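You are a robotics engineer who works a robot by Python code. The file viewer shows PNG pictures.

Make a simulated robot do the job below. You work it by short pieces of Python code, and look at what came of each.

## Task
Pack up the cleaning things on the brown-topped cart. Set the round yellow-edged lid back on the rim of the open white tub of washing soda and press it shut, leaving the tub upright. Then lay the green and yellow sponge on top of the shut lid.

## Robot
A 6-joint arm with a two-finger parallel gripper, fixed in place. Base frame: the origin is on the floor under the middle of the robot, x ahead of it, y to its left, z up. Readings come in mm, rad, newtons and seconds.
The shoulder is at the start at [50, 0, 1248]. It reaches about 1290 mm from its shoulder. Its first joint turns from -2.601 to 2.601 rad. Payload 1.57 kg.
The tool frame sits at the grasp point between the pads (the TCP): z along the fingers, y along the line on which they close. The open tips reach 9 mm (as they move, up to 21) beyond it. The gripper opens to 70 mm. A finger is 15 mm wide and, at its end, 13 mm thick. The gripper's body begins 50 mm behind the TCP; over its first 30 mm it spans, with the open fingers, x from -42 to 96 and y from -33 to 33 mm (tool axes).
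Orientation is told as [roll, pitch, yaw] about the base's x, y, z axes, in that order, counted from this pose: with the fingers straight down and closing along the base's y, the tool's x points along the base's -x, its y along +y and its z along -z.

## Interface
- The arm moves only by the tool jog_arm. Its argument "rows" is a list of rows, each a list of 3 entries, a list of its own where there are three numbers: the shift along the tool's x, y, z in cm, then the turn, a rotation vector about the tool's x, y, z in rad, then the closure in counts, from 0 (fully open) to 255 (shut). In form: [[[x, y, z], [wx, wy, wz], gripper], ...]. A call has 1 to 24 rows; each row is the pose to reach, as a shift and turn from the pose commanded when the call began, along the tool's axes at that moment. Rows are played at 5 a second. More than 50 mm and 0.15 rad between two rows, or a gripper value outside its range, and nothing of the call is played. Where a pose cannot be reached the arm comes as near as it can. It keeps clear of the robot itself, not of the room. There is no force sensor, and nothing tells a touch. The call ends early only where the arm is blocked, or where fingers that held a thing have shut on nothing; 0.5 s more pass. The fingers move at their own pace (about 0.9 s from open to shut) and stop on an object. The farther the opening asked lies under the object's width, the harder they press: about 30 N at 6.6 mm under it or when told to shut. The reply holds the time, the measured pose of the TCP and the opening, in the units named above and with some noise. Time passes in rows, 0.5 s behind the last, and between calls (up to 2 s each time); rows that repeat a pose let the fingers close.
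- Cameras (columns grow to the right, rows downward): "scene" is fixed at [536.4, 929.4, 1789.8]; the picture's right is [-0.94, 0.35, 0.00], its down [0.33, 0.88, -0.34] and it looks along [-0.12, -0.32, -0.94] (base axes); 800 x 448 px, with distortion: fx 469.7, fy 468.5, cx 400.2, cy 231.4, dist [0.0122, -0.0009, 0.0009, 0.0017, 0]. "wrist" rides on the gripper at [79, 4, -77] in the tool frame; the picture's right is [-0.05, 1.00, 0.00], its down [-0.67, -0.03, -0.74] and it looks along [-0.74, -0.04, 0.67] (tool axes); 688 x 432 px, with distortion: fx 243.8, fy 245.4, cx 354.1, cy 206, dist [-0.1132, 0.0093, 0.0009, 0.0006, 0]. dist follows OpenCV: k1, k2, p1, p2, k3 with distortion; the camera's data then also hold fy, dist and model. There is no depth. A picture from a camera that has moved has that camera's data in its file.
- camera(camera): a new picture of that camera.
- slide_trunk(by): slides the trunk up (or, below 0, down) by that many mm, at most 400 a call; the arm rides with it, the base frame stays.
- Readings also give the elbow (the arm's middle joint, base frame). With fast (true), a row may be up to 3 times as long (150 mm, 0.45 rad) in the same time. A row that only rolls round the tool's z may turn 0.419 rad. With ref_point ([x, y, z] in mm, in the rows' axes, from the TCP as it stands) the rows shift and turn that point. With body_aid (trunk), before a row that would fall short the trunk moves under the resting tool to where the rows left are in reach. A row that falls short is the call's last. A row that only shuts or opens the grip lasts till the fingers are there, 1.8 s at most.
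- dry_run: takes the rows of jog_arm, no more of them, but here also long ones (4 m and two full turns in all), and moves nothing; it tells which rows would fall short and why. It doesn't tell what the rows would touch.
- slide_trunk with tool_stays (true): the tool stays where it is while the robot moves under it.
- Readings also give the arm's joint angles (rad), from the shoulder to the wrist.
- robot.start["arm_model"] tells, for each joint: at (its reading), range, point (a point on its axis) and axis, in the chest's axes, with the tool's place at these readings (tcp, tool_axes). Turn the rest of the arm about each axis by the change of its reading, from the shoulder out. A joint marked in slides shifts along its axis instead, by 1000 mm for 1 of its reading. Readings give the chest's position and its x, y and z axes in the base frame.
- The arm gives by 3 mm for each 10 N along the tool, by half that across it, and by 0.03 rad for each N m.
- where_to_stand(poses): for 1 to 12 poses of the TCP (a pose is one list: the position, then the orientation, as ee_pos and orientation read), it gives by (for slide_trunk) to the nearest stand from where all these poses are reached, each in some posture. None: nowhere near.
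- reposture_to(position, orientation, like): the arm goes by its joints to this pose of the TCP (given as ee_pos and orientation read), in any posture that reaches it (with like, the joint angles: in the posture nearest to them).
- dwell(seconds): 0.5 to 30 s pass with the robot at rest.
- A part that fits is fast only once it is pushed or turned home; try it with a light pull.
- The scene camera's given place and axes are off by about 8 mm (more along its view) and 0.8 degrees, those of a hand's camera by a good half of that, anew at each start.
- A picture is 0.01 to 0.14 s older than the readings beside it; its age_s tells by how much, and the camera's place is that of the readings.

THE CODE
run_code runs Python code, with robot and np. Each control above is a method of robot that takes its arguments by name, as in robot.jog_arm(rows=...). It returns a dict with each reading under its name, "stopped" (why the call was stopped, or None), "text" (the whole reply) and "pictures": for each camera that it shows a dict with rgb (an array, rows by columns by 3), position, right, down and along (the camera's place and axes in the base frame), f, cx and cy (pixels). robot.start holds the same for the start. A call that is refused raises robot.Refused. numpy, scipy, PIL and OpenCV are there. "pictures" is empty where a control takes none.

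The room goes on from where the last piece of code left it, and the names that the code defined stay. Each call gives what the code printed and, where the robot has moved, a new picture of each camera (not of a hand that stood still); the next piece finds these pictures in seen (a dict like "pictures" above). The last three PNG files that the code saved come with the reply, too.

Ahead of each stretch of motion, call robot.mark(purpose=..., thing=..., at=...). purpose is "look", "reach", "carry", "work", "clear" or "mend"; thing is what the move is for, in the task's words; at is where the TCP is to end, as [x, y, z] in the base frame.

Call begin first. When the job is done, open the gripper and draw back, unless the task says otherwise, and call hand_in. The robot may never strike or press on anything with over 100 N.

Request:
begin()

```text
The code runs in /workdir/runs/start0.
time: 0.0
ee_pos: [334.8, 496.8, 1061.0]
orientation: [0.001, -0.001, 0.0]
opening: 69.4
joint angles: [-1.051, 0.0, 0.047, 0.047, 0.0, -1.569, 1.051]
elbow: [282.8, 408.9, 1247.7]
trunk travel left (down, up): [-743.0, 227.0]
chest position: [-1.0, -0.6, 1246.9]
chest axes: [[1.0, 0.0004, 0.0], [-0.0004, 1.0, -0.0001], [0.0, 0.0001, 1.0]]
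at 0 s; pictures: scene, wrist
```

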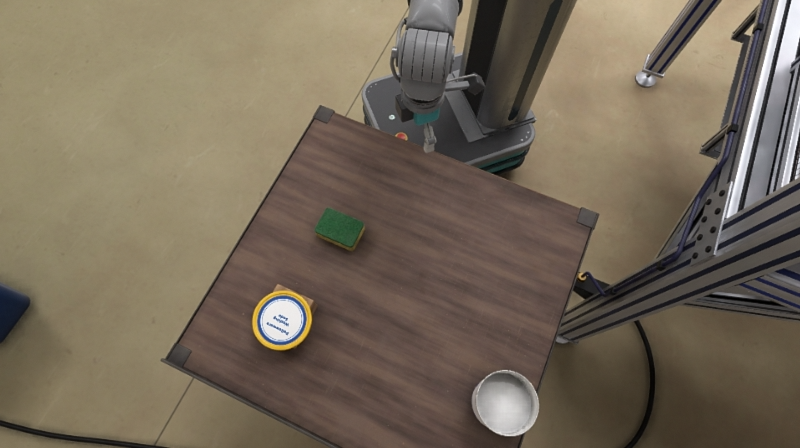

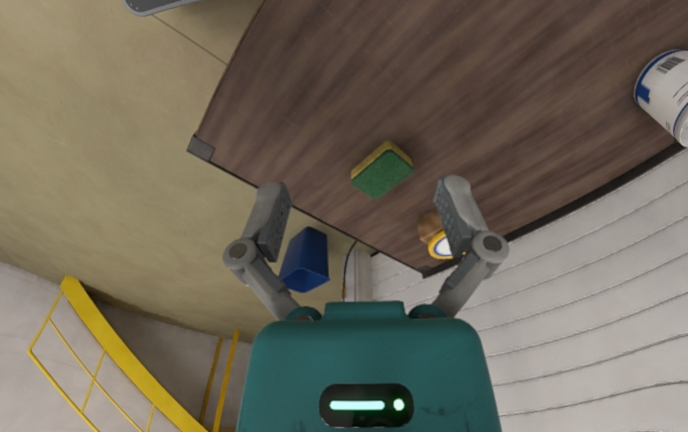

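```python
import cv2, json
from PIL import Image
S=robot.start
print(S.keys())
print(S['text'])
print(S['arm_model'])
for k,p in S['pictures'].items():
    print(k,{a:b for a,b in p.items() if a!='rgb'})
def crop(p,x0,y0,x1,y1,s,name):
    im=p['rgb'][y0:y1,x0:x1]
    Image.fromarray(cv2.resize(im,None,fx=s,fy=s,interpolation=cv2.INTER_CUBIC)).save(name)
sc=S['pictures']['scene']; wr=S['pictures']['wrist']
crop(sc,230,190,400,370,6,'a.png')
crop(sc,440,340,580,448,8,'b.png')
crop(wr,330,20,688,290,4,'c.png')
```

```text
dict_keys(['stopped', 'text', 'time', 'ee_pos', 'orientation', 'opening', 'joint angles', 'elbow', 'trunk travel left (down, up)', 'chest position', 'chest axes', 'pictures', 'arm_model'])
time: 0.0
ee_pos: [334.8, 496.8, 1061.0]
orientation: [0.001, -0.001, 0.0]
opening: 69.4
joint angles: [-1.051, 0.0, 0.047, 0.047, 0.0, -1.569, 1.051]
elbow: [282.8, 408.9, 1247.7]
trunk travel left (down, up): [-743.0, 227.0]
chest position: [-1.0, -0.6, 1246.9]
chest axes: [[1.0, 0.0004, 0.0], [-0.0004, 1.0, -0.0001], [0.0, 0.0001, 1.0]]
{'at': [-1.05034, 0.0, 0.04643, 0.04643, -0.00052, -1.56905, 1.05034], 'range': [[-2.56563, 2.56563], [0.0, 0.0], [0.0, 0.31416], [0.0, 0.31416], [-2.86234, 2.86234], [-2.00713, 2.00713], [-3.00197, 3.00197]], 'point': [[50.0, -0.1, -109.8], [50.0, -0.1, 0.2], [252.1, 352.5, 0.2], [285.1, 410.1, 0.2], [285.1, 410.1, 0.2], [334.8, 496.8, 0.2], [334.9, 496.9, -64.8]], 'axis': [[0.0, 0.0001, -1.0], [0.0, 0.0, 0.0], [0.4972, 0.8676, 0.0001], [0.4972, 0.8676, 0.0001], [0.4972, 0.8676, 0.0001], [0.8676, -0.4972, 0.0006], [0.0014, 0.0013, -1.0]], 'slides': [False, False, True, True, False, False, False], 'tcp': [335.0, 497.1, -185.9], 'tool_axes': [[-1.0, -0.0001, -0.0014], [-0.0001, 1.0, 0.0013], [0.0014, 0.0013, -1.0]]}
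scene {'position': array([ 536.4,  929.4, 1789.8]), 'right': array([-0.9367,  0.3502,  0.    ]), 'down': array([ 0.3297,  0.8819, -0.337 ]), 'along': array([-0.118 , -0.3156, -0.9415]), 'f': 469.7, 'cx': 400.2, 'cy': 231.4, 'fy': 468.5, 'dist': array([ 0.0122, -0.0009,  0.0009,  0.0017,  0.    ]), 'model': 'radial', 'age_s': 0.041}
wrist {'position': array([ 254.6,  501.9, 1138.8]), 'right': array([0.0522, 0.9986, 0.    ]), 'down': array([ 0.6662, -0.0348,  0.745 ]), 'along': array([ 0.744 , -0.0389, -0.667 ]), 'f': 243.8, 'cx': 354.1, 'cy': 206.0, 'fy': 245.4, 'dist': array([-0.1132,  0.0093,  0.0009,  0.0006,  0.    ]), 'model': 'radial', 'age_s': 0.021}
at 0 s; pictures: a.png, b.png, c.png
```

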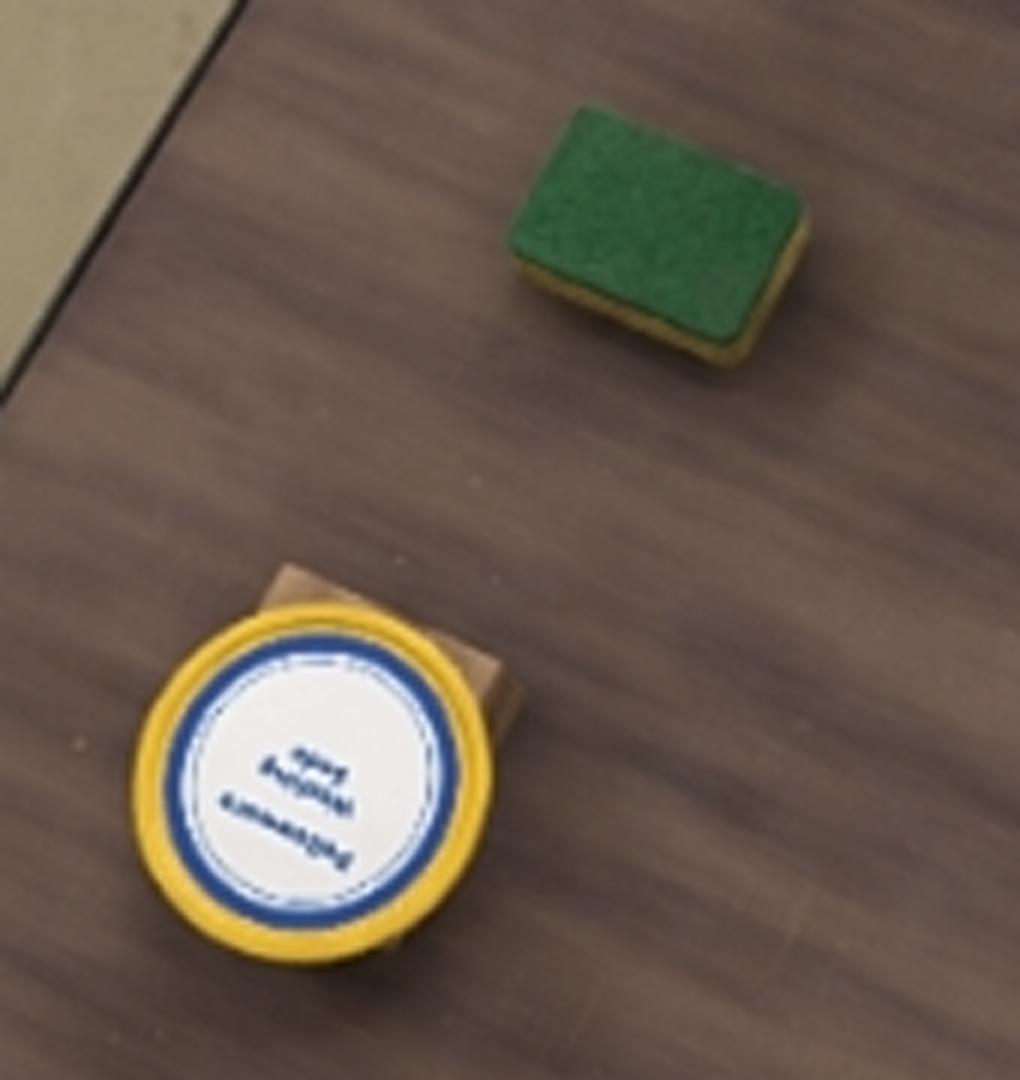

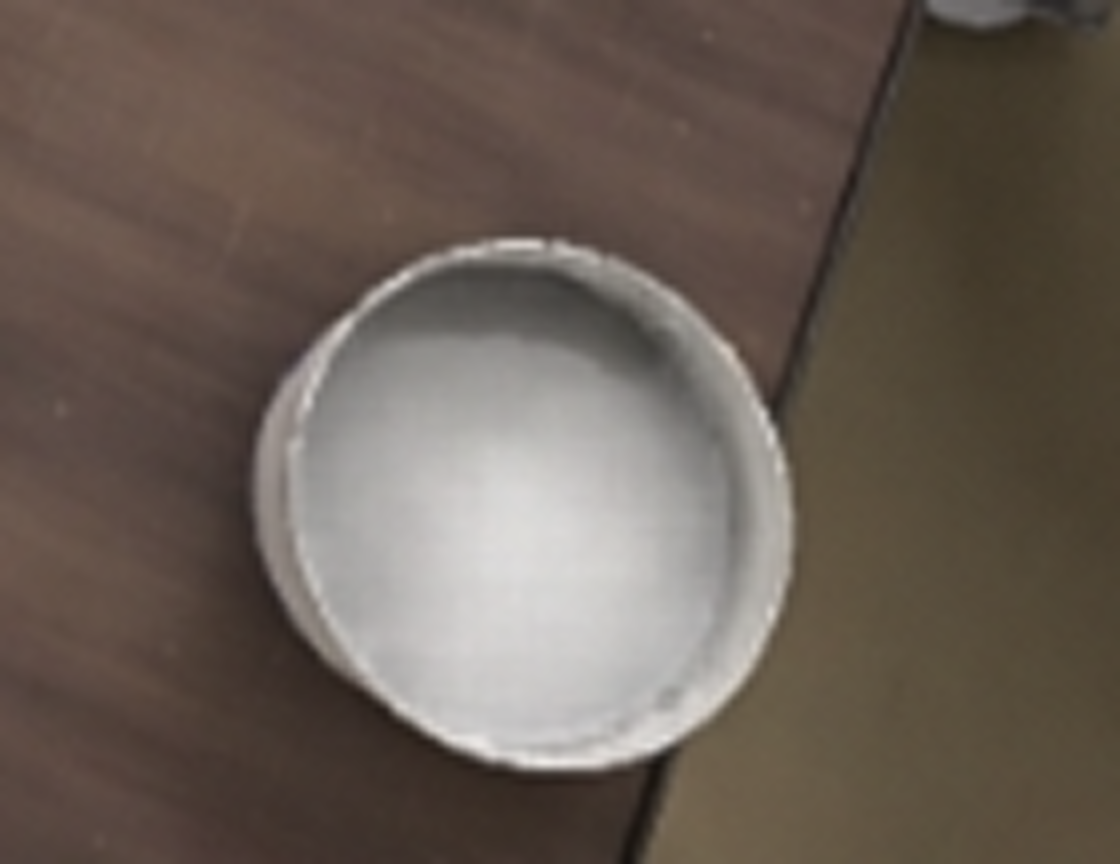

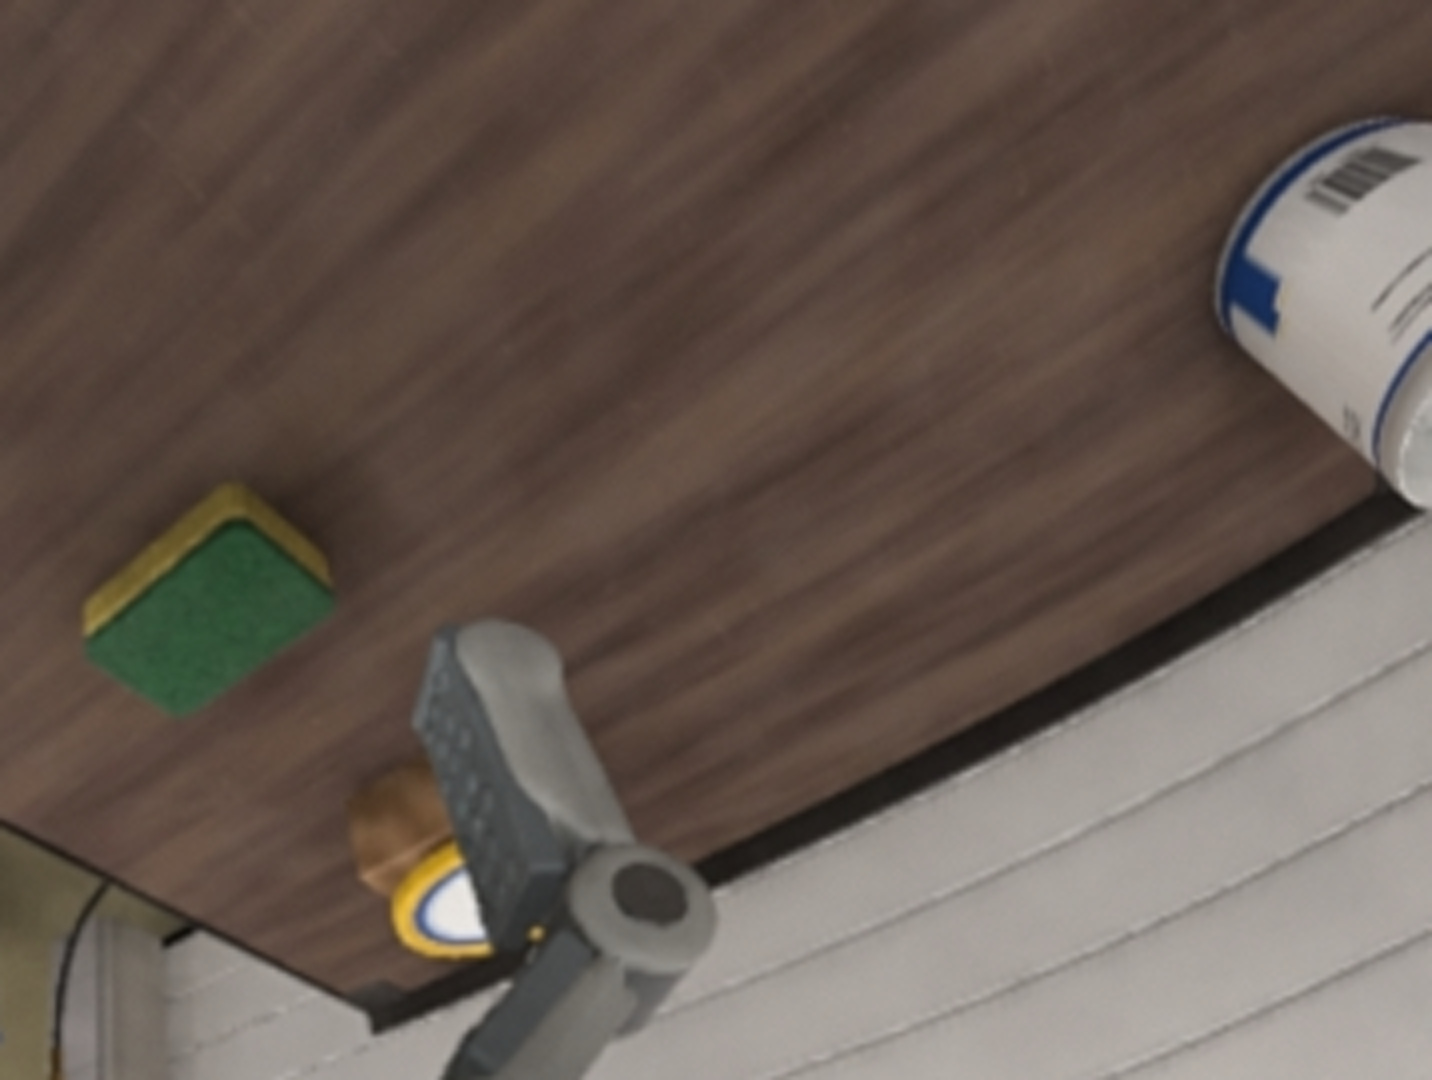

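```python
from scipy.spatial.transform import Rotation as Rot
from scipy.optimize import least_squares
def K(p): return np.array([[p['f'],0,p['cx']],[0,p['fy'],p['cy']],[0,0,1.]])
def Rm(p):
    R=np.stack([p['right'],p['down'],p['along']],1)
    u,s,vt=np.linalg.svd(R); return u@vt
def ray(p,uv):
    uv=np.array(uv,float).reshape(-1,1,2)
    n=cv2.undistortPointsIter(uv,K(p),np.array(p['dist'],float),None,None,(cv2.TERM_CRITERIA_COUNT|cv2.TERM_CRITERIA_EPS,100,1e-9)).reshape(-1,2)
    d=np.c_[n,np.ones(len(n))]@Rm(p).T
    d/=np.linalg.norm(d,axis=1,keepdims=True)
    return d if len(d)>1 else d[0]
def proj(p,X):
    X=np.array(X,float).reshape(-1,3)
    c=(X-p['position'])@Rm(p)
    uv,_=cv2.projectPoints(c,np.zeros(3),np.zeros(3),K(p),np.array(p['dist'],float))
    uv=uv.reshape(-1,2)
    return uv if len(uv)>1 else uv[0]
def onz(p,uv,z):
    d=np.atleast_2d(ray(p,uv)); t=(z-p['position'][2])/d[:,2]
    X=p['position']+d*t[:,None]
    return X if len(X)>1 else X[0]
def tri(obs):
    A=np.zeros((3,3));b=np.zeros(3)
    for p,uv in obs:
        d=ray(p,uv);M=np.eye(3)-np.outer(d,d);A+=M;b+=M@p['position']
    X=np.linalg.solve(A,b)
    return X,[np.round(proj(p,X)-uv,1) for p,uv in obs]
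def c2(x0,y0,s): return lambda u,v:np.array([x0+(u+.5)/s-.5,y0+(v+.5)/s-.5])
a=c2(230,190,6);b=c2(440,340,8);c=c2(330,20,4)
np.set_printoptions(precision=2,suppress=True)
print('sponge top corners')
for u,w in [(a(585,100),c(80,645)),(a(810,200),c(238,515)),(a(735,345),c(340,600)),(a(503,248),c(178,722))]:
    print(tri([(sc,u),(wr,w)]))
print('cart corner',tri([(sc,(320,105)),(wr,(187,151))]))
print('cart corner2',tri([(sc,(161,360)),(wr,c(372,1033))]))
crop(sc,300,0,560,190,5,'a.png')
crop(sc,140,90,420,448,3,'b.png')
crop(wr,160,100,480,300,4,'c.png')
```

```text
sponge top corners
(array([548.83, 482.2 , 811.06]), [array([-1.3, -1.5]), array([ 2.1, -1.4])])
(array([483.27, 549.87, 809.17]), [array([-1.6, -1.2]), array([ 2.2, -1.8])])
(array([527.33, 595.56, 812.11]), [array([-1.5, -1.1]), array([ 1.8, -1.4])])
(array([595.83, 528.02, 814.93]), [array([-2. , -2.2]), array([ 2.8, -1.9])])
cart corner (array([479.16, 196.81, 788.25]), [array([-0.4, -3.5]), array([ 4.9, -1.2])])
cart corner2 (array([966.91, 683.29, 804.63]), [array([-2.1, -2. ]), array([ 1.6, -1. ])])
at 0 s; pictures: a.png, b.png, c.png
```

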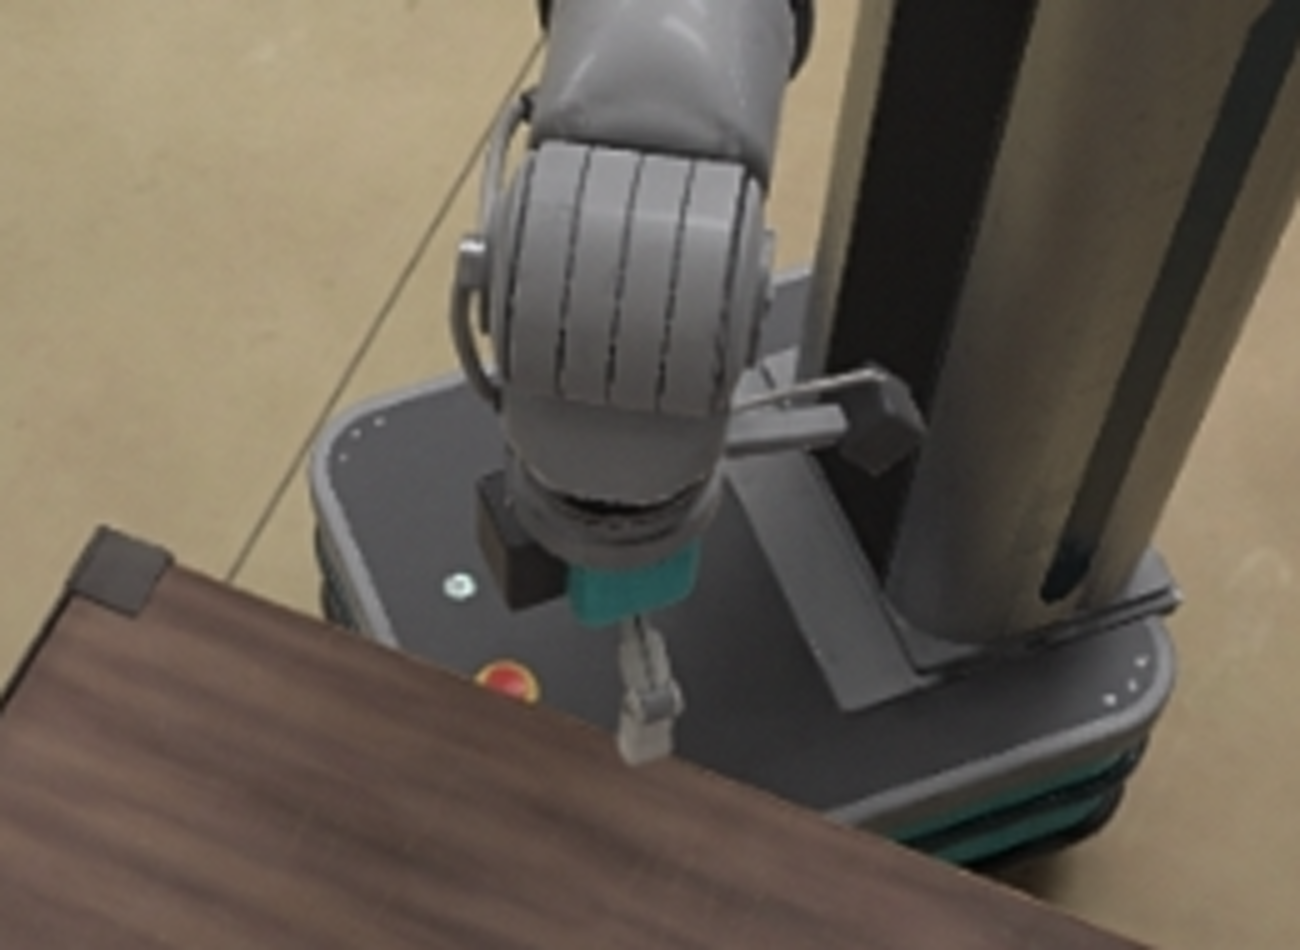

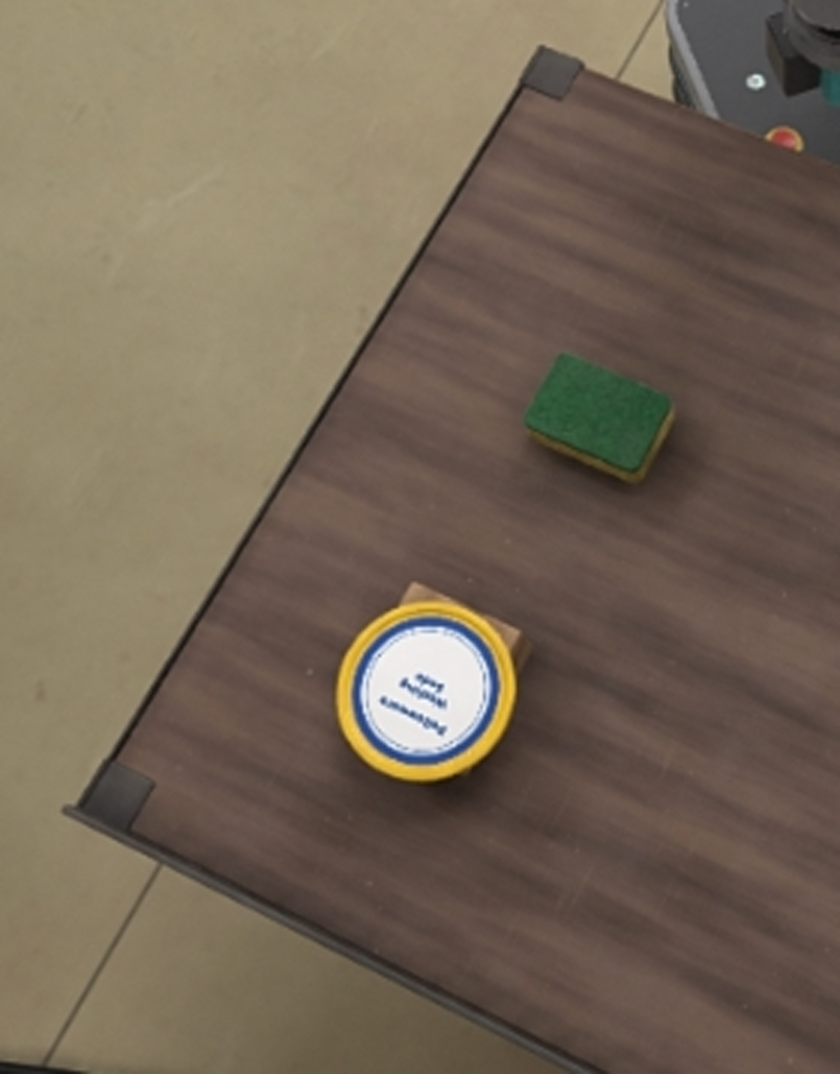

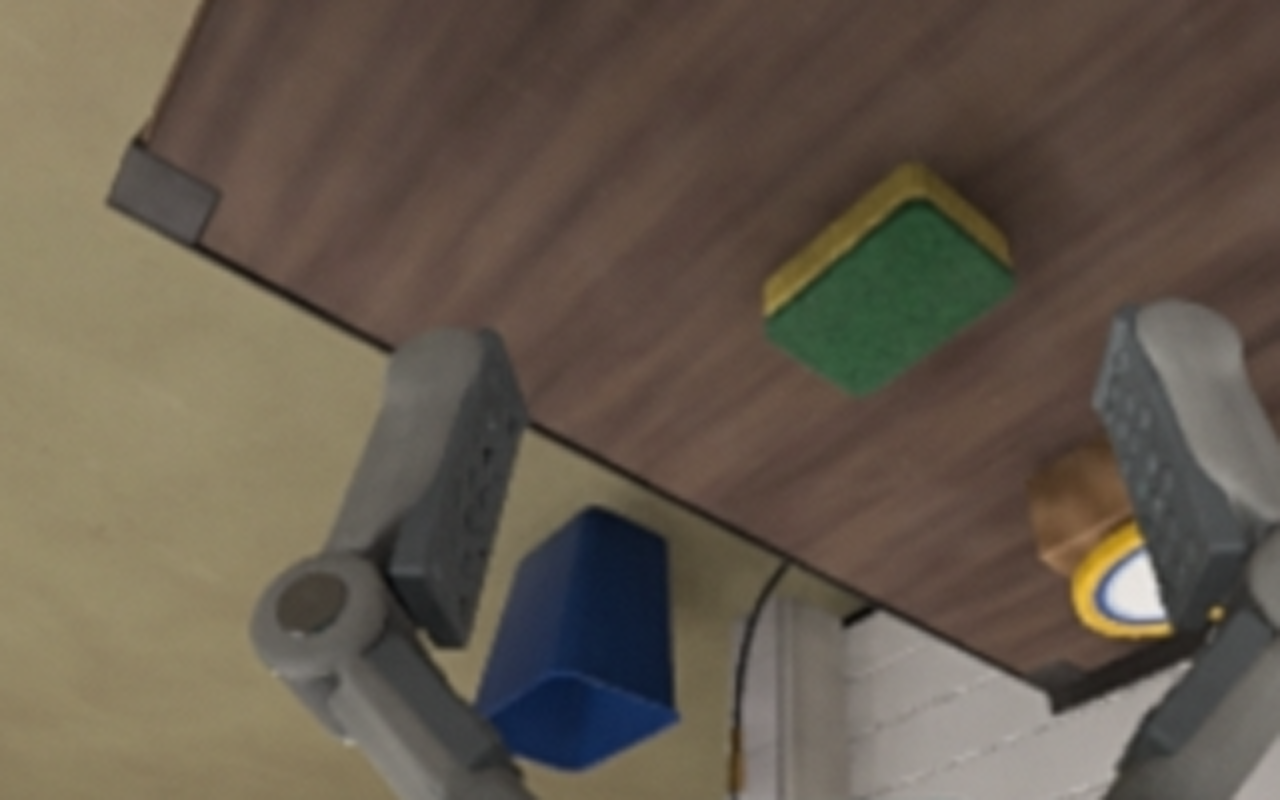

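```python
def avg(cam,n=8):
    ps=[robot.camera(camera=cam)['pictures'][cam] for i in range(n)]
    p=dict(ps[-1]); p['rgbf']=np.mean([q['rgb'].astype(float) for q in ps],0); p['rgb']=np.clip(p['rgbf']+.5,0,255).astype(np.uint8)
    for k in ['position','right','down','along']: p[k]=np.mean([q[k] for q in ps],0)
    return p
sc0=avg('scene'); wr0=avg('wrist')
print(wr0['position'],wr0['along'])
for z in [780,820,840,860,880,900,920]:
    L=onz(sc0,[a(132,780),a(493,780),a(315,600),a(310,965)],z)
    T=onz(sc0,[b(288,480),b(793,520),b(530,238),b(560,772)],z)
    print(z,'lid',L.mean(0),np.linalg.norm(L[0]-L[1]).round(1),np.linalg.norm(L[2]-L[3]).round(1),'tub',T.mean(0),np.linalg.norm(T[0]-T[1]).round(1),np.linalg.norm(T[2]-T[3]).round(1))
crop(sc0,240,270,330,360,12,'a.png')
crop(wr0,400,195,490,285,12,'b.png')
crop(wr0,608,35,688,165,9,'c.png')
```

```text
[ 254.6  501.9 1138.8] [ 0.74 -0.04 -0.67]
780 lid [717.55 689.76 780.  ] 128.7 129.9 tub [ 336.04 1008.79  780.  ] 126.4 126.1
820 lid [710.37 699.25 820.  ] 123.6 124.7 tub [ 343.98 1005.65  820.  ] 121.4 121.1
840 lid [706.78 704.   840.  ] 121.0 122.2 tub [ 347.95 1004.08  840.  ] 118.9 118.6
860 lid [703.19 708.75 860.  ] 118.5 119.6 tub [ 351.92 1002.5   860.  ] 116.4 116.1
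880 lid [699.61 713.49 880.  ] 115.9 117.0 tub [ 355.88 1000.93  880.  ] 113.8 113.6
900 lid [696.02 718.24 900.  ] 113.4 114.4 tub [359.85 999.36 900.  ] 111.3 111.1
920 lid [692.43 722.98 920.  ] 110.8 111.9 tub [363.82 997.79 920.  ] 108.8 108.6
at 0 s; pictures: a.png, b.png, c.png
```

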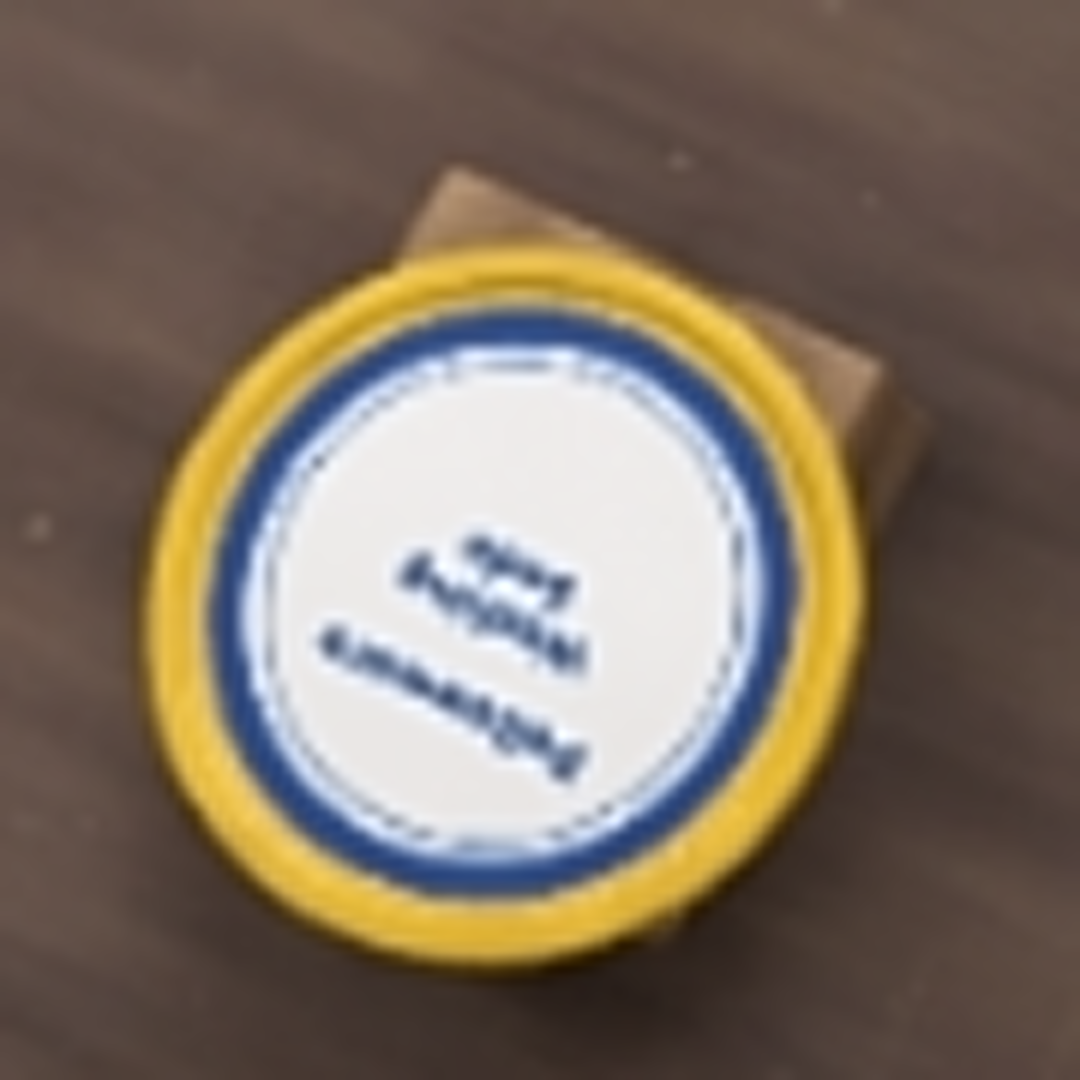

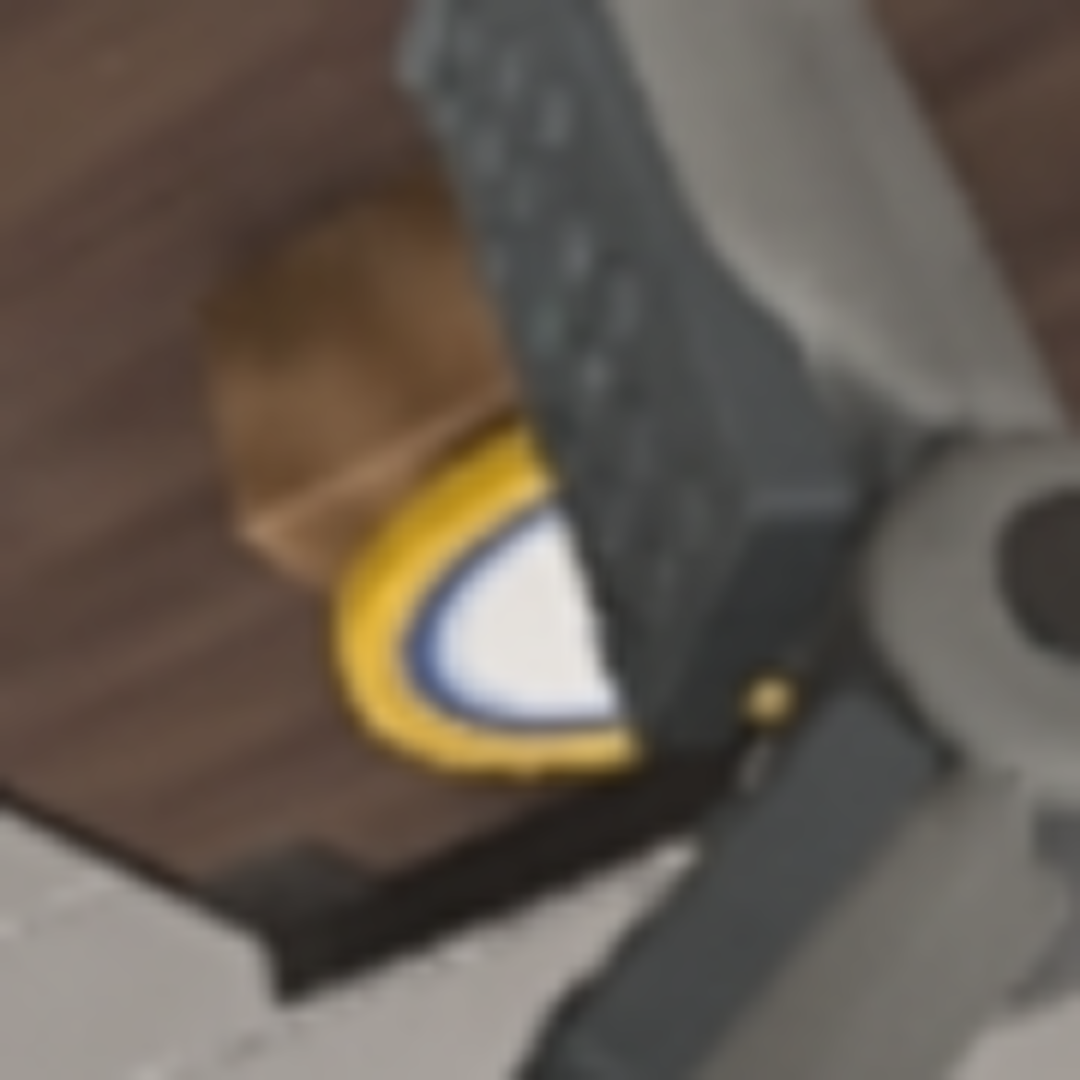

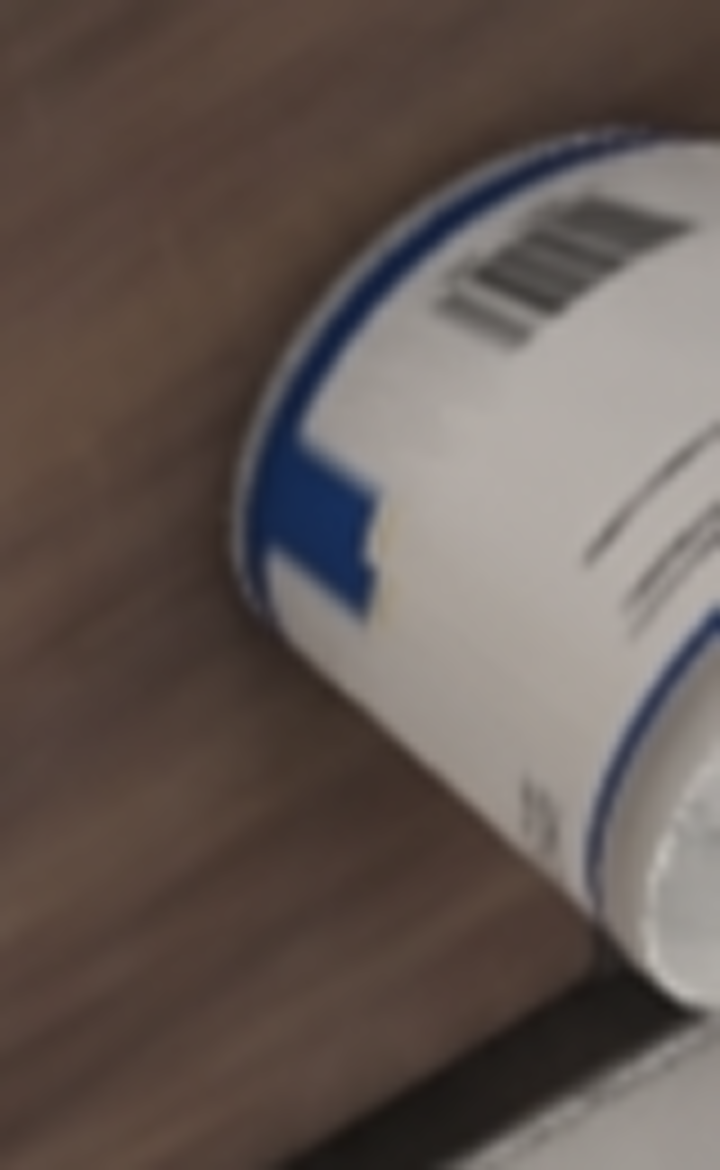

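```python
a=c2(240,270,12);b=c2(400,195,12);c=c2(608,35,9)
print('block corner',tri([(sc0,a(453,163)),(wr0,b(238,530))]))
for z in [845,855]:
    print(z,'block',onz(sc0,[a(453,163),a(886,365),a(675,935),a(395,262)],z))
print('block base',onz(wr0,b(195,310),782),onz(sc0,a(932,418),782),onz(sc0,a(675,935),782))
lw=[b(405,660),b(430,598),b(480,548),b(540,502),b(440,712),b(510,733),b(600,730)]
ls=[a(210,620),a(300,395),a(520,307),a(720,395),a(799,590),a(705,815),a(490,898),a(290,815)]
def circfit(obs,x0):
    def f(x):
        r=[]
        for p,uv in obs:
            X=onz(p,uv,x[2]); r+=list(np.hypot(X[:,0]-x[0],X[:,1]-x[1])-x[3])
        return r
    s=least_squares(f,x0); return s.x,np.std(s.fun)
print('label',circfit([(sc0,ls),(wr0,lw)],[700,710,860,50]))
bb=c2(440,340,8)
ts=[bb(288,480),bb(793,520),bb(530,238),bb(560,772),bb(350,315),bb(720,335),bb(740,690),bb(370,690)]
tw=[c(715,755),c(670,820),c(645,890),c(648,960),c(700,1012)]
print('rim',circfit([(sc0,ts),(wr0,tw)],[360,1000,900,55]))
tb=[c(232,520),c(250,430),c(300,325),c(380,230),c(470,163),c(600,125),c(245,595)]
X=onz(wr0,tb,782)
s=least_squares(lambda x:np.hypot(X[:,0]-x[0],X[:,1]-x[1])-x[2],[360,1000,50]);print(s.x)
print('cart',onz(sc0,[(320,105),(599,213),(166,358),(518,447),(335,447)],785))
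print('frame foot',onz(sc0,[(645,78),(562,336)],0))
for z in [500,800,1000,1200,1400]: print(z,onz(sc0,[(690,235),(735,140),(760,0),(799,175)],z))
```

```text
block corner (array([697.35, 624.34, 839.91]), [array([-1.6, -1.5]), array([ 1.7, -1.2])])
845 block [[694.26 630.12 845.  ]
 [634.99 689.66 845.  ]
 [694.71 767.79 845.  ]
 [708.11 643.35 845.  ]]
855 block [[692.59 633.29 855.  ]
 [633.95 692.2  855.  ]
 [693.03 769.5  855.  ]
 [706.29 646.37 855.  ]]
block base [710.7  624.18 782.  ] [636.62 685.81 782.  ] [705.26 757.01 782.  ]
label (array([705.6 , 704.79, 855.22,  49.98]), np.float64(2.8933527146681626))
rim (array([359.69, 999.58, 898.51,  55.54]), np.float64(0.5744632534501868))
[ 358.49 1010.85   51.78]
cart [[ 480.99  204.73  785.  ]
 [ -32.68  709.99  785.  ]
 [ 961.88  683.57  785.  ]
 [ 352.6  1090.1   785.  ]
 [ 685.98  966.23  785.  ]]
frame foot [[-992.26   21.67    0.  ]
 [-108.    930.34    0.  ]]
500 [[ -405.26   799.92   500.  ]
 [ -704.97   576.9    500.  ]
 [-1104.     128.49   500.  ]
 [ -813.34   746.88   500.  ]]
800 [[-186.23  830.04  800.  ]
 [-416.23  658.89  800.  ]
 [-722.46  314.78  800.  ]
 [-499.39  789.33  800.  ]]
1000 [[ -40.22  850.12 1000.  ]
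 [-223.74  713.55 1000.  ]
 [-468.09  438.97 1000.  ]
 [-290.1   817.64 1000.  ]]
1200 [[ 105.8   870.19 1200.  ]
 [ -31.25  768.21 1200.  ]
 [-213.72  563.16 1200.  ]
 [ -80.81  845.94 1200.  ]]
1400 [[ 251.82  890.27 1400.  ]
 [ 161.24  822.87 1400.  ]
 [  40.64  687.35 1400.  ]
 [ 128.49  874.24 1400.  ]]
at 0 s; pictures: none, as the robot has not moved
```

```python
R0=np.diag([-1.,1,-1])
def o2R(o): return Rot.from_euler('xyz',o).as_matrix()@R0
def R2o(R): return Rot.from_matrix(R@R0).as_euler('xyz')
def side(phi,pitch=0):
    phi=np.radians(phi);t=np.radians(pitch)
    z=np.array([np.cos(phi)*np.cos(t),np.sin(phi)*np.cos(t),-np.sin(t)])
    x=np.array([np.sin(phi),-np.cos(phi),0]); y=np.cross(z,x)
    return np.stack([x,y,z],1)
cur={'p':np.array(S['ee_pos'],float),'R':o2R([0,0,0]),'g':0}
def torows(poses):
    return [[list(map(float,cur['R'].T@(np.array(p)-cur['p'])/10)),list(map(float,Rot.from_matrix(cur['R'].T@R).as_rotvec())),int(round(g))] for p,R,g in poses]
Rg=side(-45)
print(Rg,R2o(Rg))
for P in [[(cur['p']+[0,0,-100],cur['R'],0)],[([620,790,920],side(-45,20),0)],[([620,790,920],side(-45,20),0),([655,755,848],Rg,0)]]:
    print(robot.dry_run(rows=torows(P))['text']);print()
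print(robot.where_to_stand(poses=[[655,755,848]+list(map(float,R2o(Rg)))])['text'])
```

```text
[[-0.71 -0.    0.71]
 [-0.71  0.   -0.71]
 [ 0.   -1.   -0.  ]] [-1.57  0.    0.79]
would fall short: row 1 (row 1: the arm can't take that pose from this posture; short by 99.0 mm and 0.0 rad; the last pose is in reach with the trunk moved by -100.0 mm; with body_aid the robot looks for a place from which the rows are in reach)

would fall short: row 1 (row 1: the arm can't take that pose from this posture; short by 429.0 mm and 1.396 rad; no clear posture reaches the last pose from here; with body_aid the robot looks for a place from which the rows are in reach)

would fall short: row 1, 2 (row 1: the arm can't take that pose from this posture; short by 429.0 mm and 1.396 rad; the last pose is in reach with the trunk moved by -400.0 mm; with body_aid the robot looks for a place from which the rows are in reach)

by: -400.0
at 0 s; pictures: scene, wrist
```

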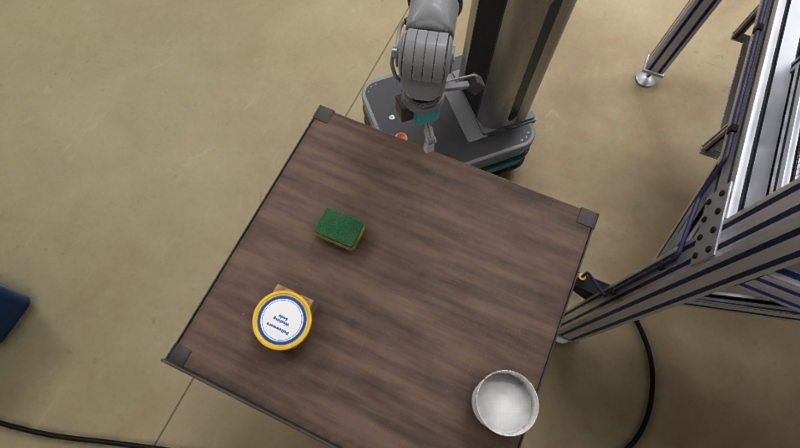

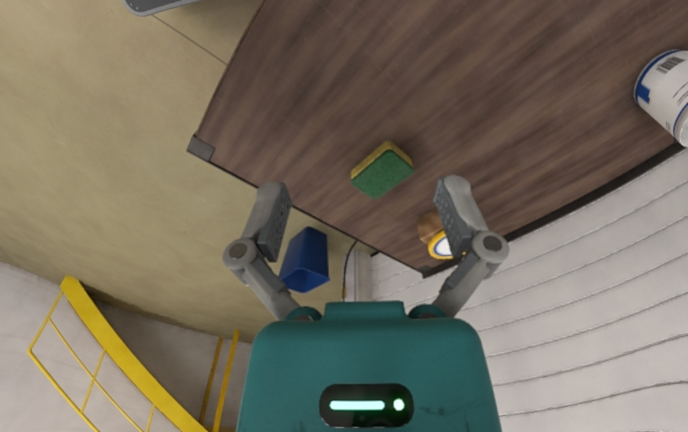

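```python
for dz in [-5,-15,-30,-45,-60,-80,10,30,45,60,80]:
    print(dz,robot.dry_run(rows=torows([(cur['p']+[0,0,dz],cur['R'],0)]))['text'][:170])
print(robot.dry_run(rows=torows([(cur['p']+[0,0,-10*i],cur['R'],0) for i in range(1,15)]))['text'])
print(robot.dry_run(rows=torows([(cur['p']+[0,0,-30*i],cur['R'],0) for i in range(1,8)]))['text'])
```

```text
-5 would fall short: row 1 (row 1: the arm can't take that pose from this posture; short by 5.0 mm and 0.0 rad; no clear posture reaches the last pose from here; with body_a
-15 would fall short: row 1 (row 1: the arm can't take that pose from this posture; short by 15.0 mm and 0.0 rad; no clear posture reaches the last pose from here; with body_
-30 would fall short: row 1 (row 1: the arm can't take that pose from this posture; short by 30.0 mm and 0.0 rad; no clear posture reaches the last pose from here; with body_
-45 would fall short: row 1 (row 1: the arm can't take that pose from this posture; short by 44.0 mm and 0.0 rad; no clear posture reaches the last pose from here; with body_
-60 would fall short: row 1 (row 1: the arm can't take that pose from this posture; short by 60.0 mm and 0.0 rad; no clear posture reaches the last pose from here; with body_
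-80 would fall short: row 1 (row 1: the arm can't take that pose from this posture; short by 79.0 mm and 0.0 rad; no clear posture reaches the last pose from here; with body_
10 would fall short: row 1 (row 1: the arm can't take that pose from this posture; short by 10.0 mm and 0.0 rad; no clear posture reaches the last pose from here; with body_
30 would fall short: row 1 (row 1: the arm can't take that pose from this posture; short by 30.0 mm and 0.0 rad; no clear posture reaches the last pose from here; with body_
45 would fall short: row 1 (row 1: the arm can't take that pose from this posture; short by 46.0 mm and 0.0 rad; no clear posture reaches the last pose from here; with body_
60 would fall short: row 1 (row 1: the arm can't take that pose from this posture; short by 60.0 mm and 0.0 rad; no clear posture reaches the last pose from here; with body_
80 would fall short: row 1 (row 1: the arm can't take that pose from this posture; short by 81.0 mm and 0.0 rad; no clear posture reaches the last pose from here; with body_
would fall short: row 1, 2, 3, 4, 5, 6, 7, 8, 9, 10, 11, 12, 13, 14 (row 1: the arm can't take that pose from this posture; short by 10.0 mm and 0.0 rad; no clear posture reaches the last pose from here; with body_aid the robot looks for a place from which the rows are in reach)
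would fall short: row 1, 2, 3, 4, 5, 6, 7 (row 1: the arm can't take that pose from this posture; short by 30.0 mm and 0.0 rad; no clear posture reaches the last pose from here; with body_aid the robot looks for a place from which the rows are in reach)
at 0 s; pictures: scene, wrist
```

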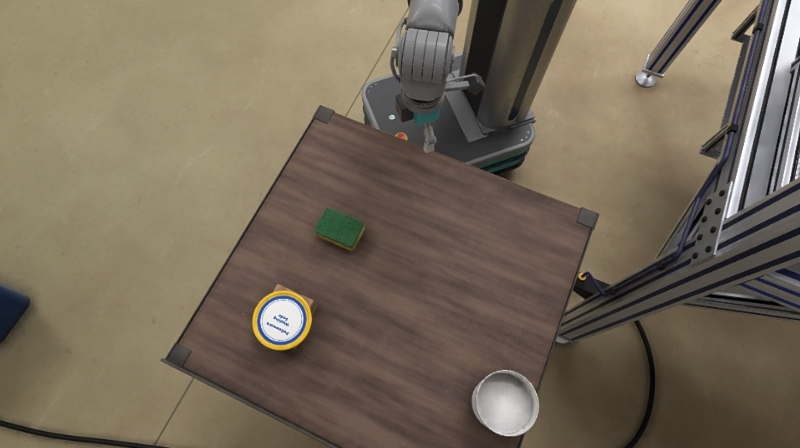

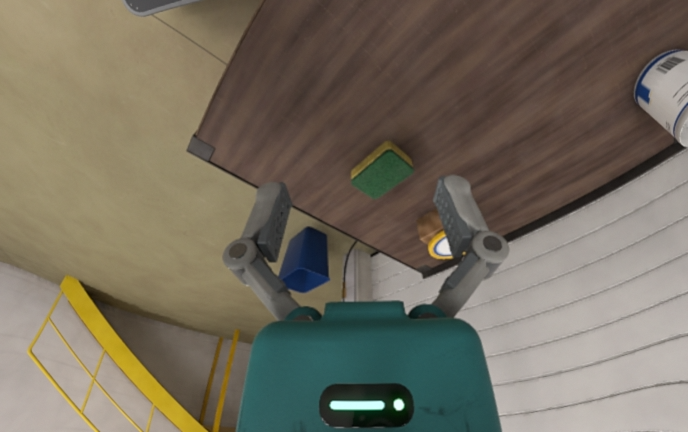

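```python
LW=186.1
cur['W']=cur['p']-LW*cur['R'][:,2]
def ease(n):
    t=np.arange(1,n+1)/n; return t*t*(3-2*t)
def wpath(Wxy,R,g,n,W0=None,Rs=None,g0=None,prof=ease):
    W0=cur['W'] if W0 is None else W0; Rs=cur['R'] if Rs is None else Rs; g0=cur['g'] if g0 is None else g0
    rv=Rot.from_matrix(Rs.T@R).as_rotvec(); out=[]
    for s in prof(n):
        Ri=Rs@Rot.from_rotvec(rv*s).as_matrix()
        W=W0.copy(); W[:2]=W0[:2]+(np.array(Wxy)[:2]-W0[:2])*s
        out.append((W+LW*Ri[:,2],Ri,g0+(g-g0)*s))
    return out
def steps(P):
    Q=[(cur['p'],cur['R'],0)]+P
    return max(np.linalg.norm(Q[i+1][0]-Q[i][0]) for i in range(len(P))),max(Rot.from_matrix(Q[i][1].T@Q[i+1][1]).magnitude() for i in range(len(P)))
last=S
def go(P):
    global last
    r=robot.jog_arm(rows=torows(P)); last=r
    cur['p'],cur['R'],cur['g']=np.array(P[-1][0],float),P[-1][1],P[-1][2]; cur['W']=cur['p']-LW*cur['R'][:,2]
    print(r['text']); print('stopped',r['stopped'],'cmd',cur['p'],np.round(R2o(cur['R']),3).tolist())
    return r
def slide(by):
    global last
    r=robot.slide_trunk(by=float(by)); last=r
    cur['p'][2]+=by; cur['W'][2]+=by
    print(r['text']); print('stopped',r['stopped'],'cmd',cur['p'])
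    return r
lidc=np.array([705.6,704.8,850])
Wpre=lidc-Rg[:,2]*(LW+59.5+20+33)
P=wpath(Wpre,Rg,110,19)
print(steps(P))
d=robot.dry_run(rows=torows(P))['text'];print(d)
if 'would fall short' not in d:
    robot.mark(purpose='reach',thing='round yellow-edged lid',at=[656,754,848])
    go(P)
```

```text
(np.float64(38.845414991319004), 0.1354883205926512)
would fall short: row 13, 14, 15, 16, 17, 18, 19 (row 13: the arm would meet the robot's body; short by 20.0 mm and 0.052 rad; another posture of the arm reaches the last pose; with body_aid the robot looks for a place from which the rows are in reach)
at 0 s; pictures: scene, wrist
```

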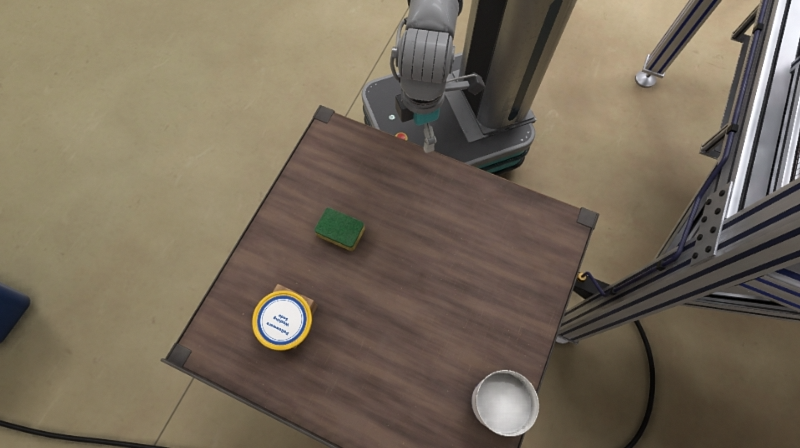

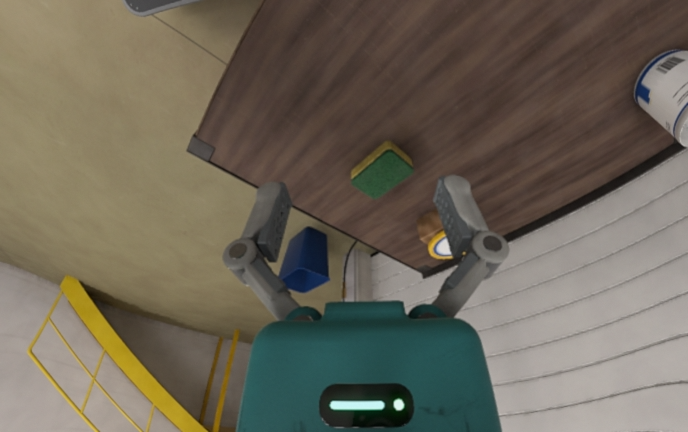

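```python
for phi in [-40,-35,-30,-25,-20,-15]:
    R=side(phi); W=lidc-R[:,2]*(LW+59.5+20+33)
    P=wpath(W,R,110,19)
    print(phi,W,np.degrees(np.arctan2(W[1],W[0]-50))-phi,steps(P),robot.dry_run(rows=torows(P))['text'][:200])
im=sc0['rgbf'][270:360,240:330]
Image.fromarray(cv2.resize((255*(im/255)**0.5).astype(np.uint8),None,fx=12,fy=12,interpolation=cv2.INTER_CUBIC)).save('a.png')
```

```text
-40 [476.86 896.74 850.  ] 104.54489481426492 (np.float64(38.341974361934064), 0.13805919418668977) every row is in reach
-35 [461.   876.07 850.  ] 99.86675379054103 (np.float64(37.838675947077306), 0.14084279046397605) every row is in reach
-30 [447.  854.1 850. ] 95.06993942103004 (np.float64(37.33717745448012), 0.14382575168798695) every row is in reach
-25 [434.98 830.99 850.  ] 90.14301268250424 (np.float64(36.83903260101125), 0.14699484519866785) every row is in reach
-20 [425.01 806.93 850.  ] 85.07403052300393 (np.float64(36.345661919562346), 0.1503371159287947) every row is in reach
-15 [417.17 782.08 850.  ] 79.85076049809028 (np.float64(35.85832401850356), 0.15384000398501727) every row is in reach
at 0 s; pictures: scene, wrist, a.png
```

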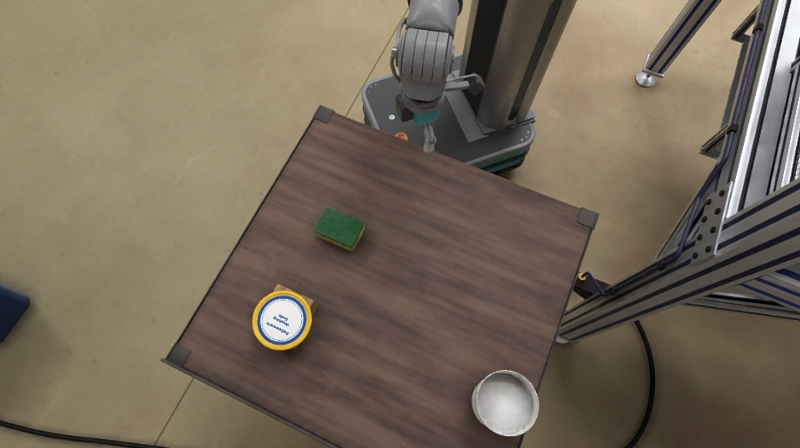

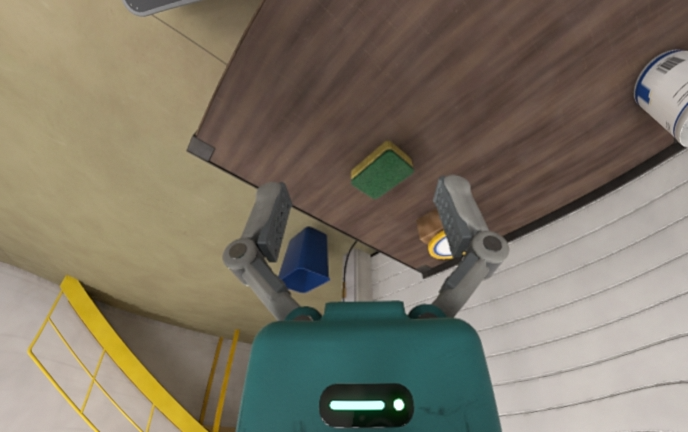

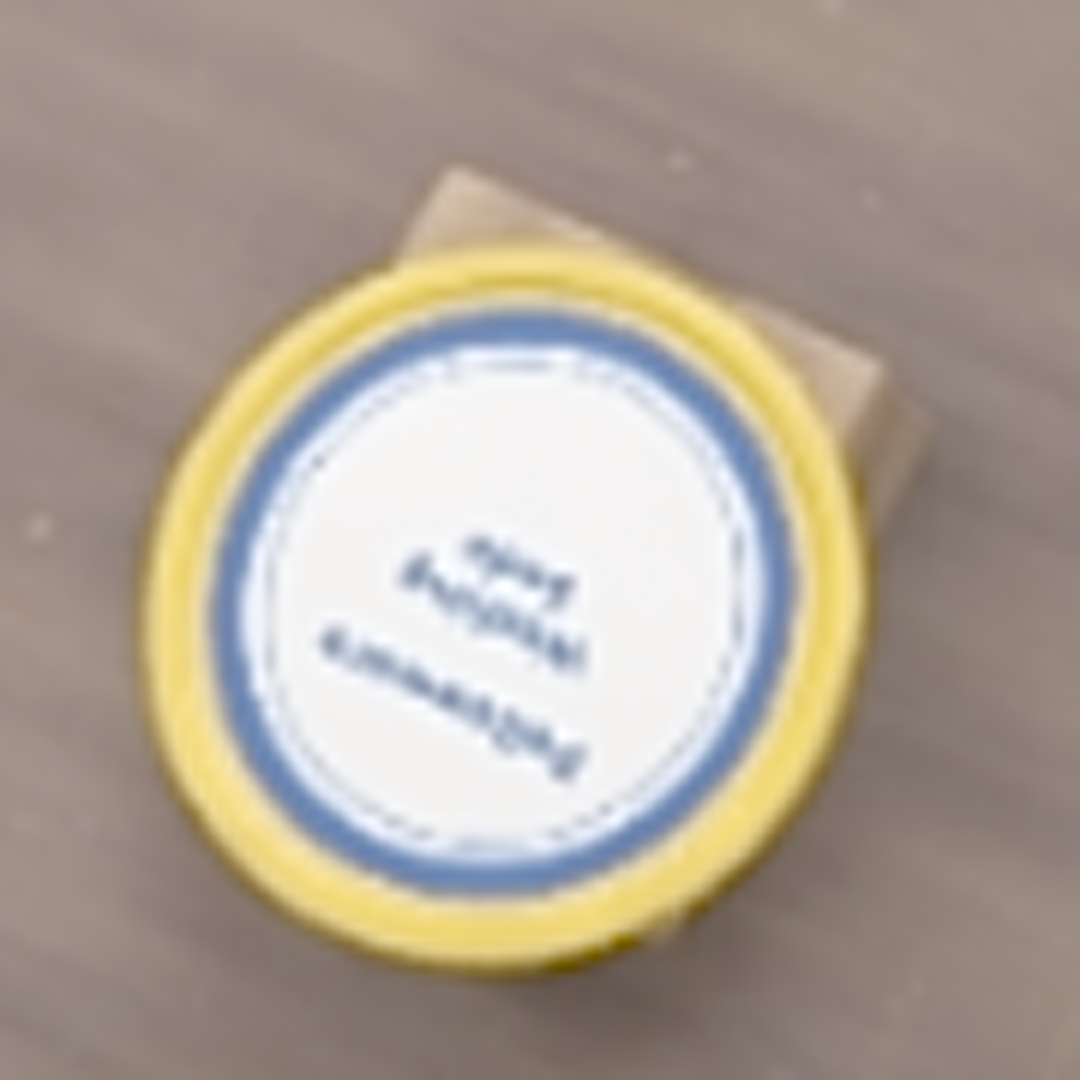

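```python
Rg=side(-30); Wpre=lidc-Rg[:,2]*(LW+59.5+20+30)
P=wpath(Wpre,Rg,140,19)
print(steps(P))
robot.mark(purpose='reach',thing='round yellow-edged lid',at=[644,740,848])
go(P)
wr1=avg('wrist');sc1=avg('scene')
```

```text
(np.float64(37.373492307800895), 0.14382575168798695)
time: 4.7
ee_pos: [610.8, 761.6, 1247.7]
orientation: [-1.57, 0.0, 1.048]
opening: 31.4
joint angles: [-1.133, 0.0, 0.23, 0.23, -1.571, -1.656, 0.0]
elbow: [407.0, 762.3, 1249.6]
joints allow a turn about the tool's z of: [2.967, -2.967]
trunk travel left (down, up): [-743.0, 227.0]
chest position: [-0.9, -0.6, 1247.1]
chest axes: [[1.0, 0.0003, 0.0], [-0.0003, 1.0, -0.0001], [0.0, 0.0001, 1.0]]
stopped None cmd [ 610.77  759.55 1247.1 ] [-1.571, 0.0, 1.047]
at 5 s; pictures: scene, wrist
```

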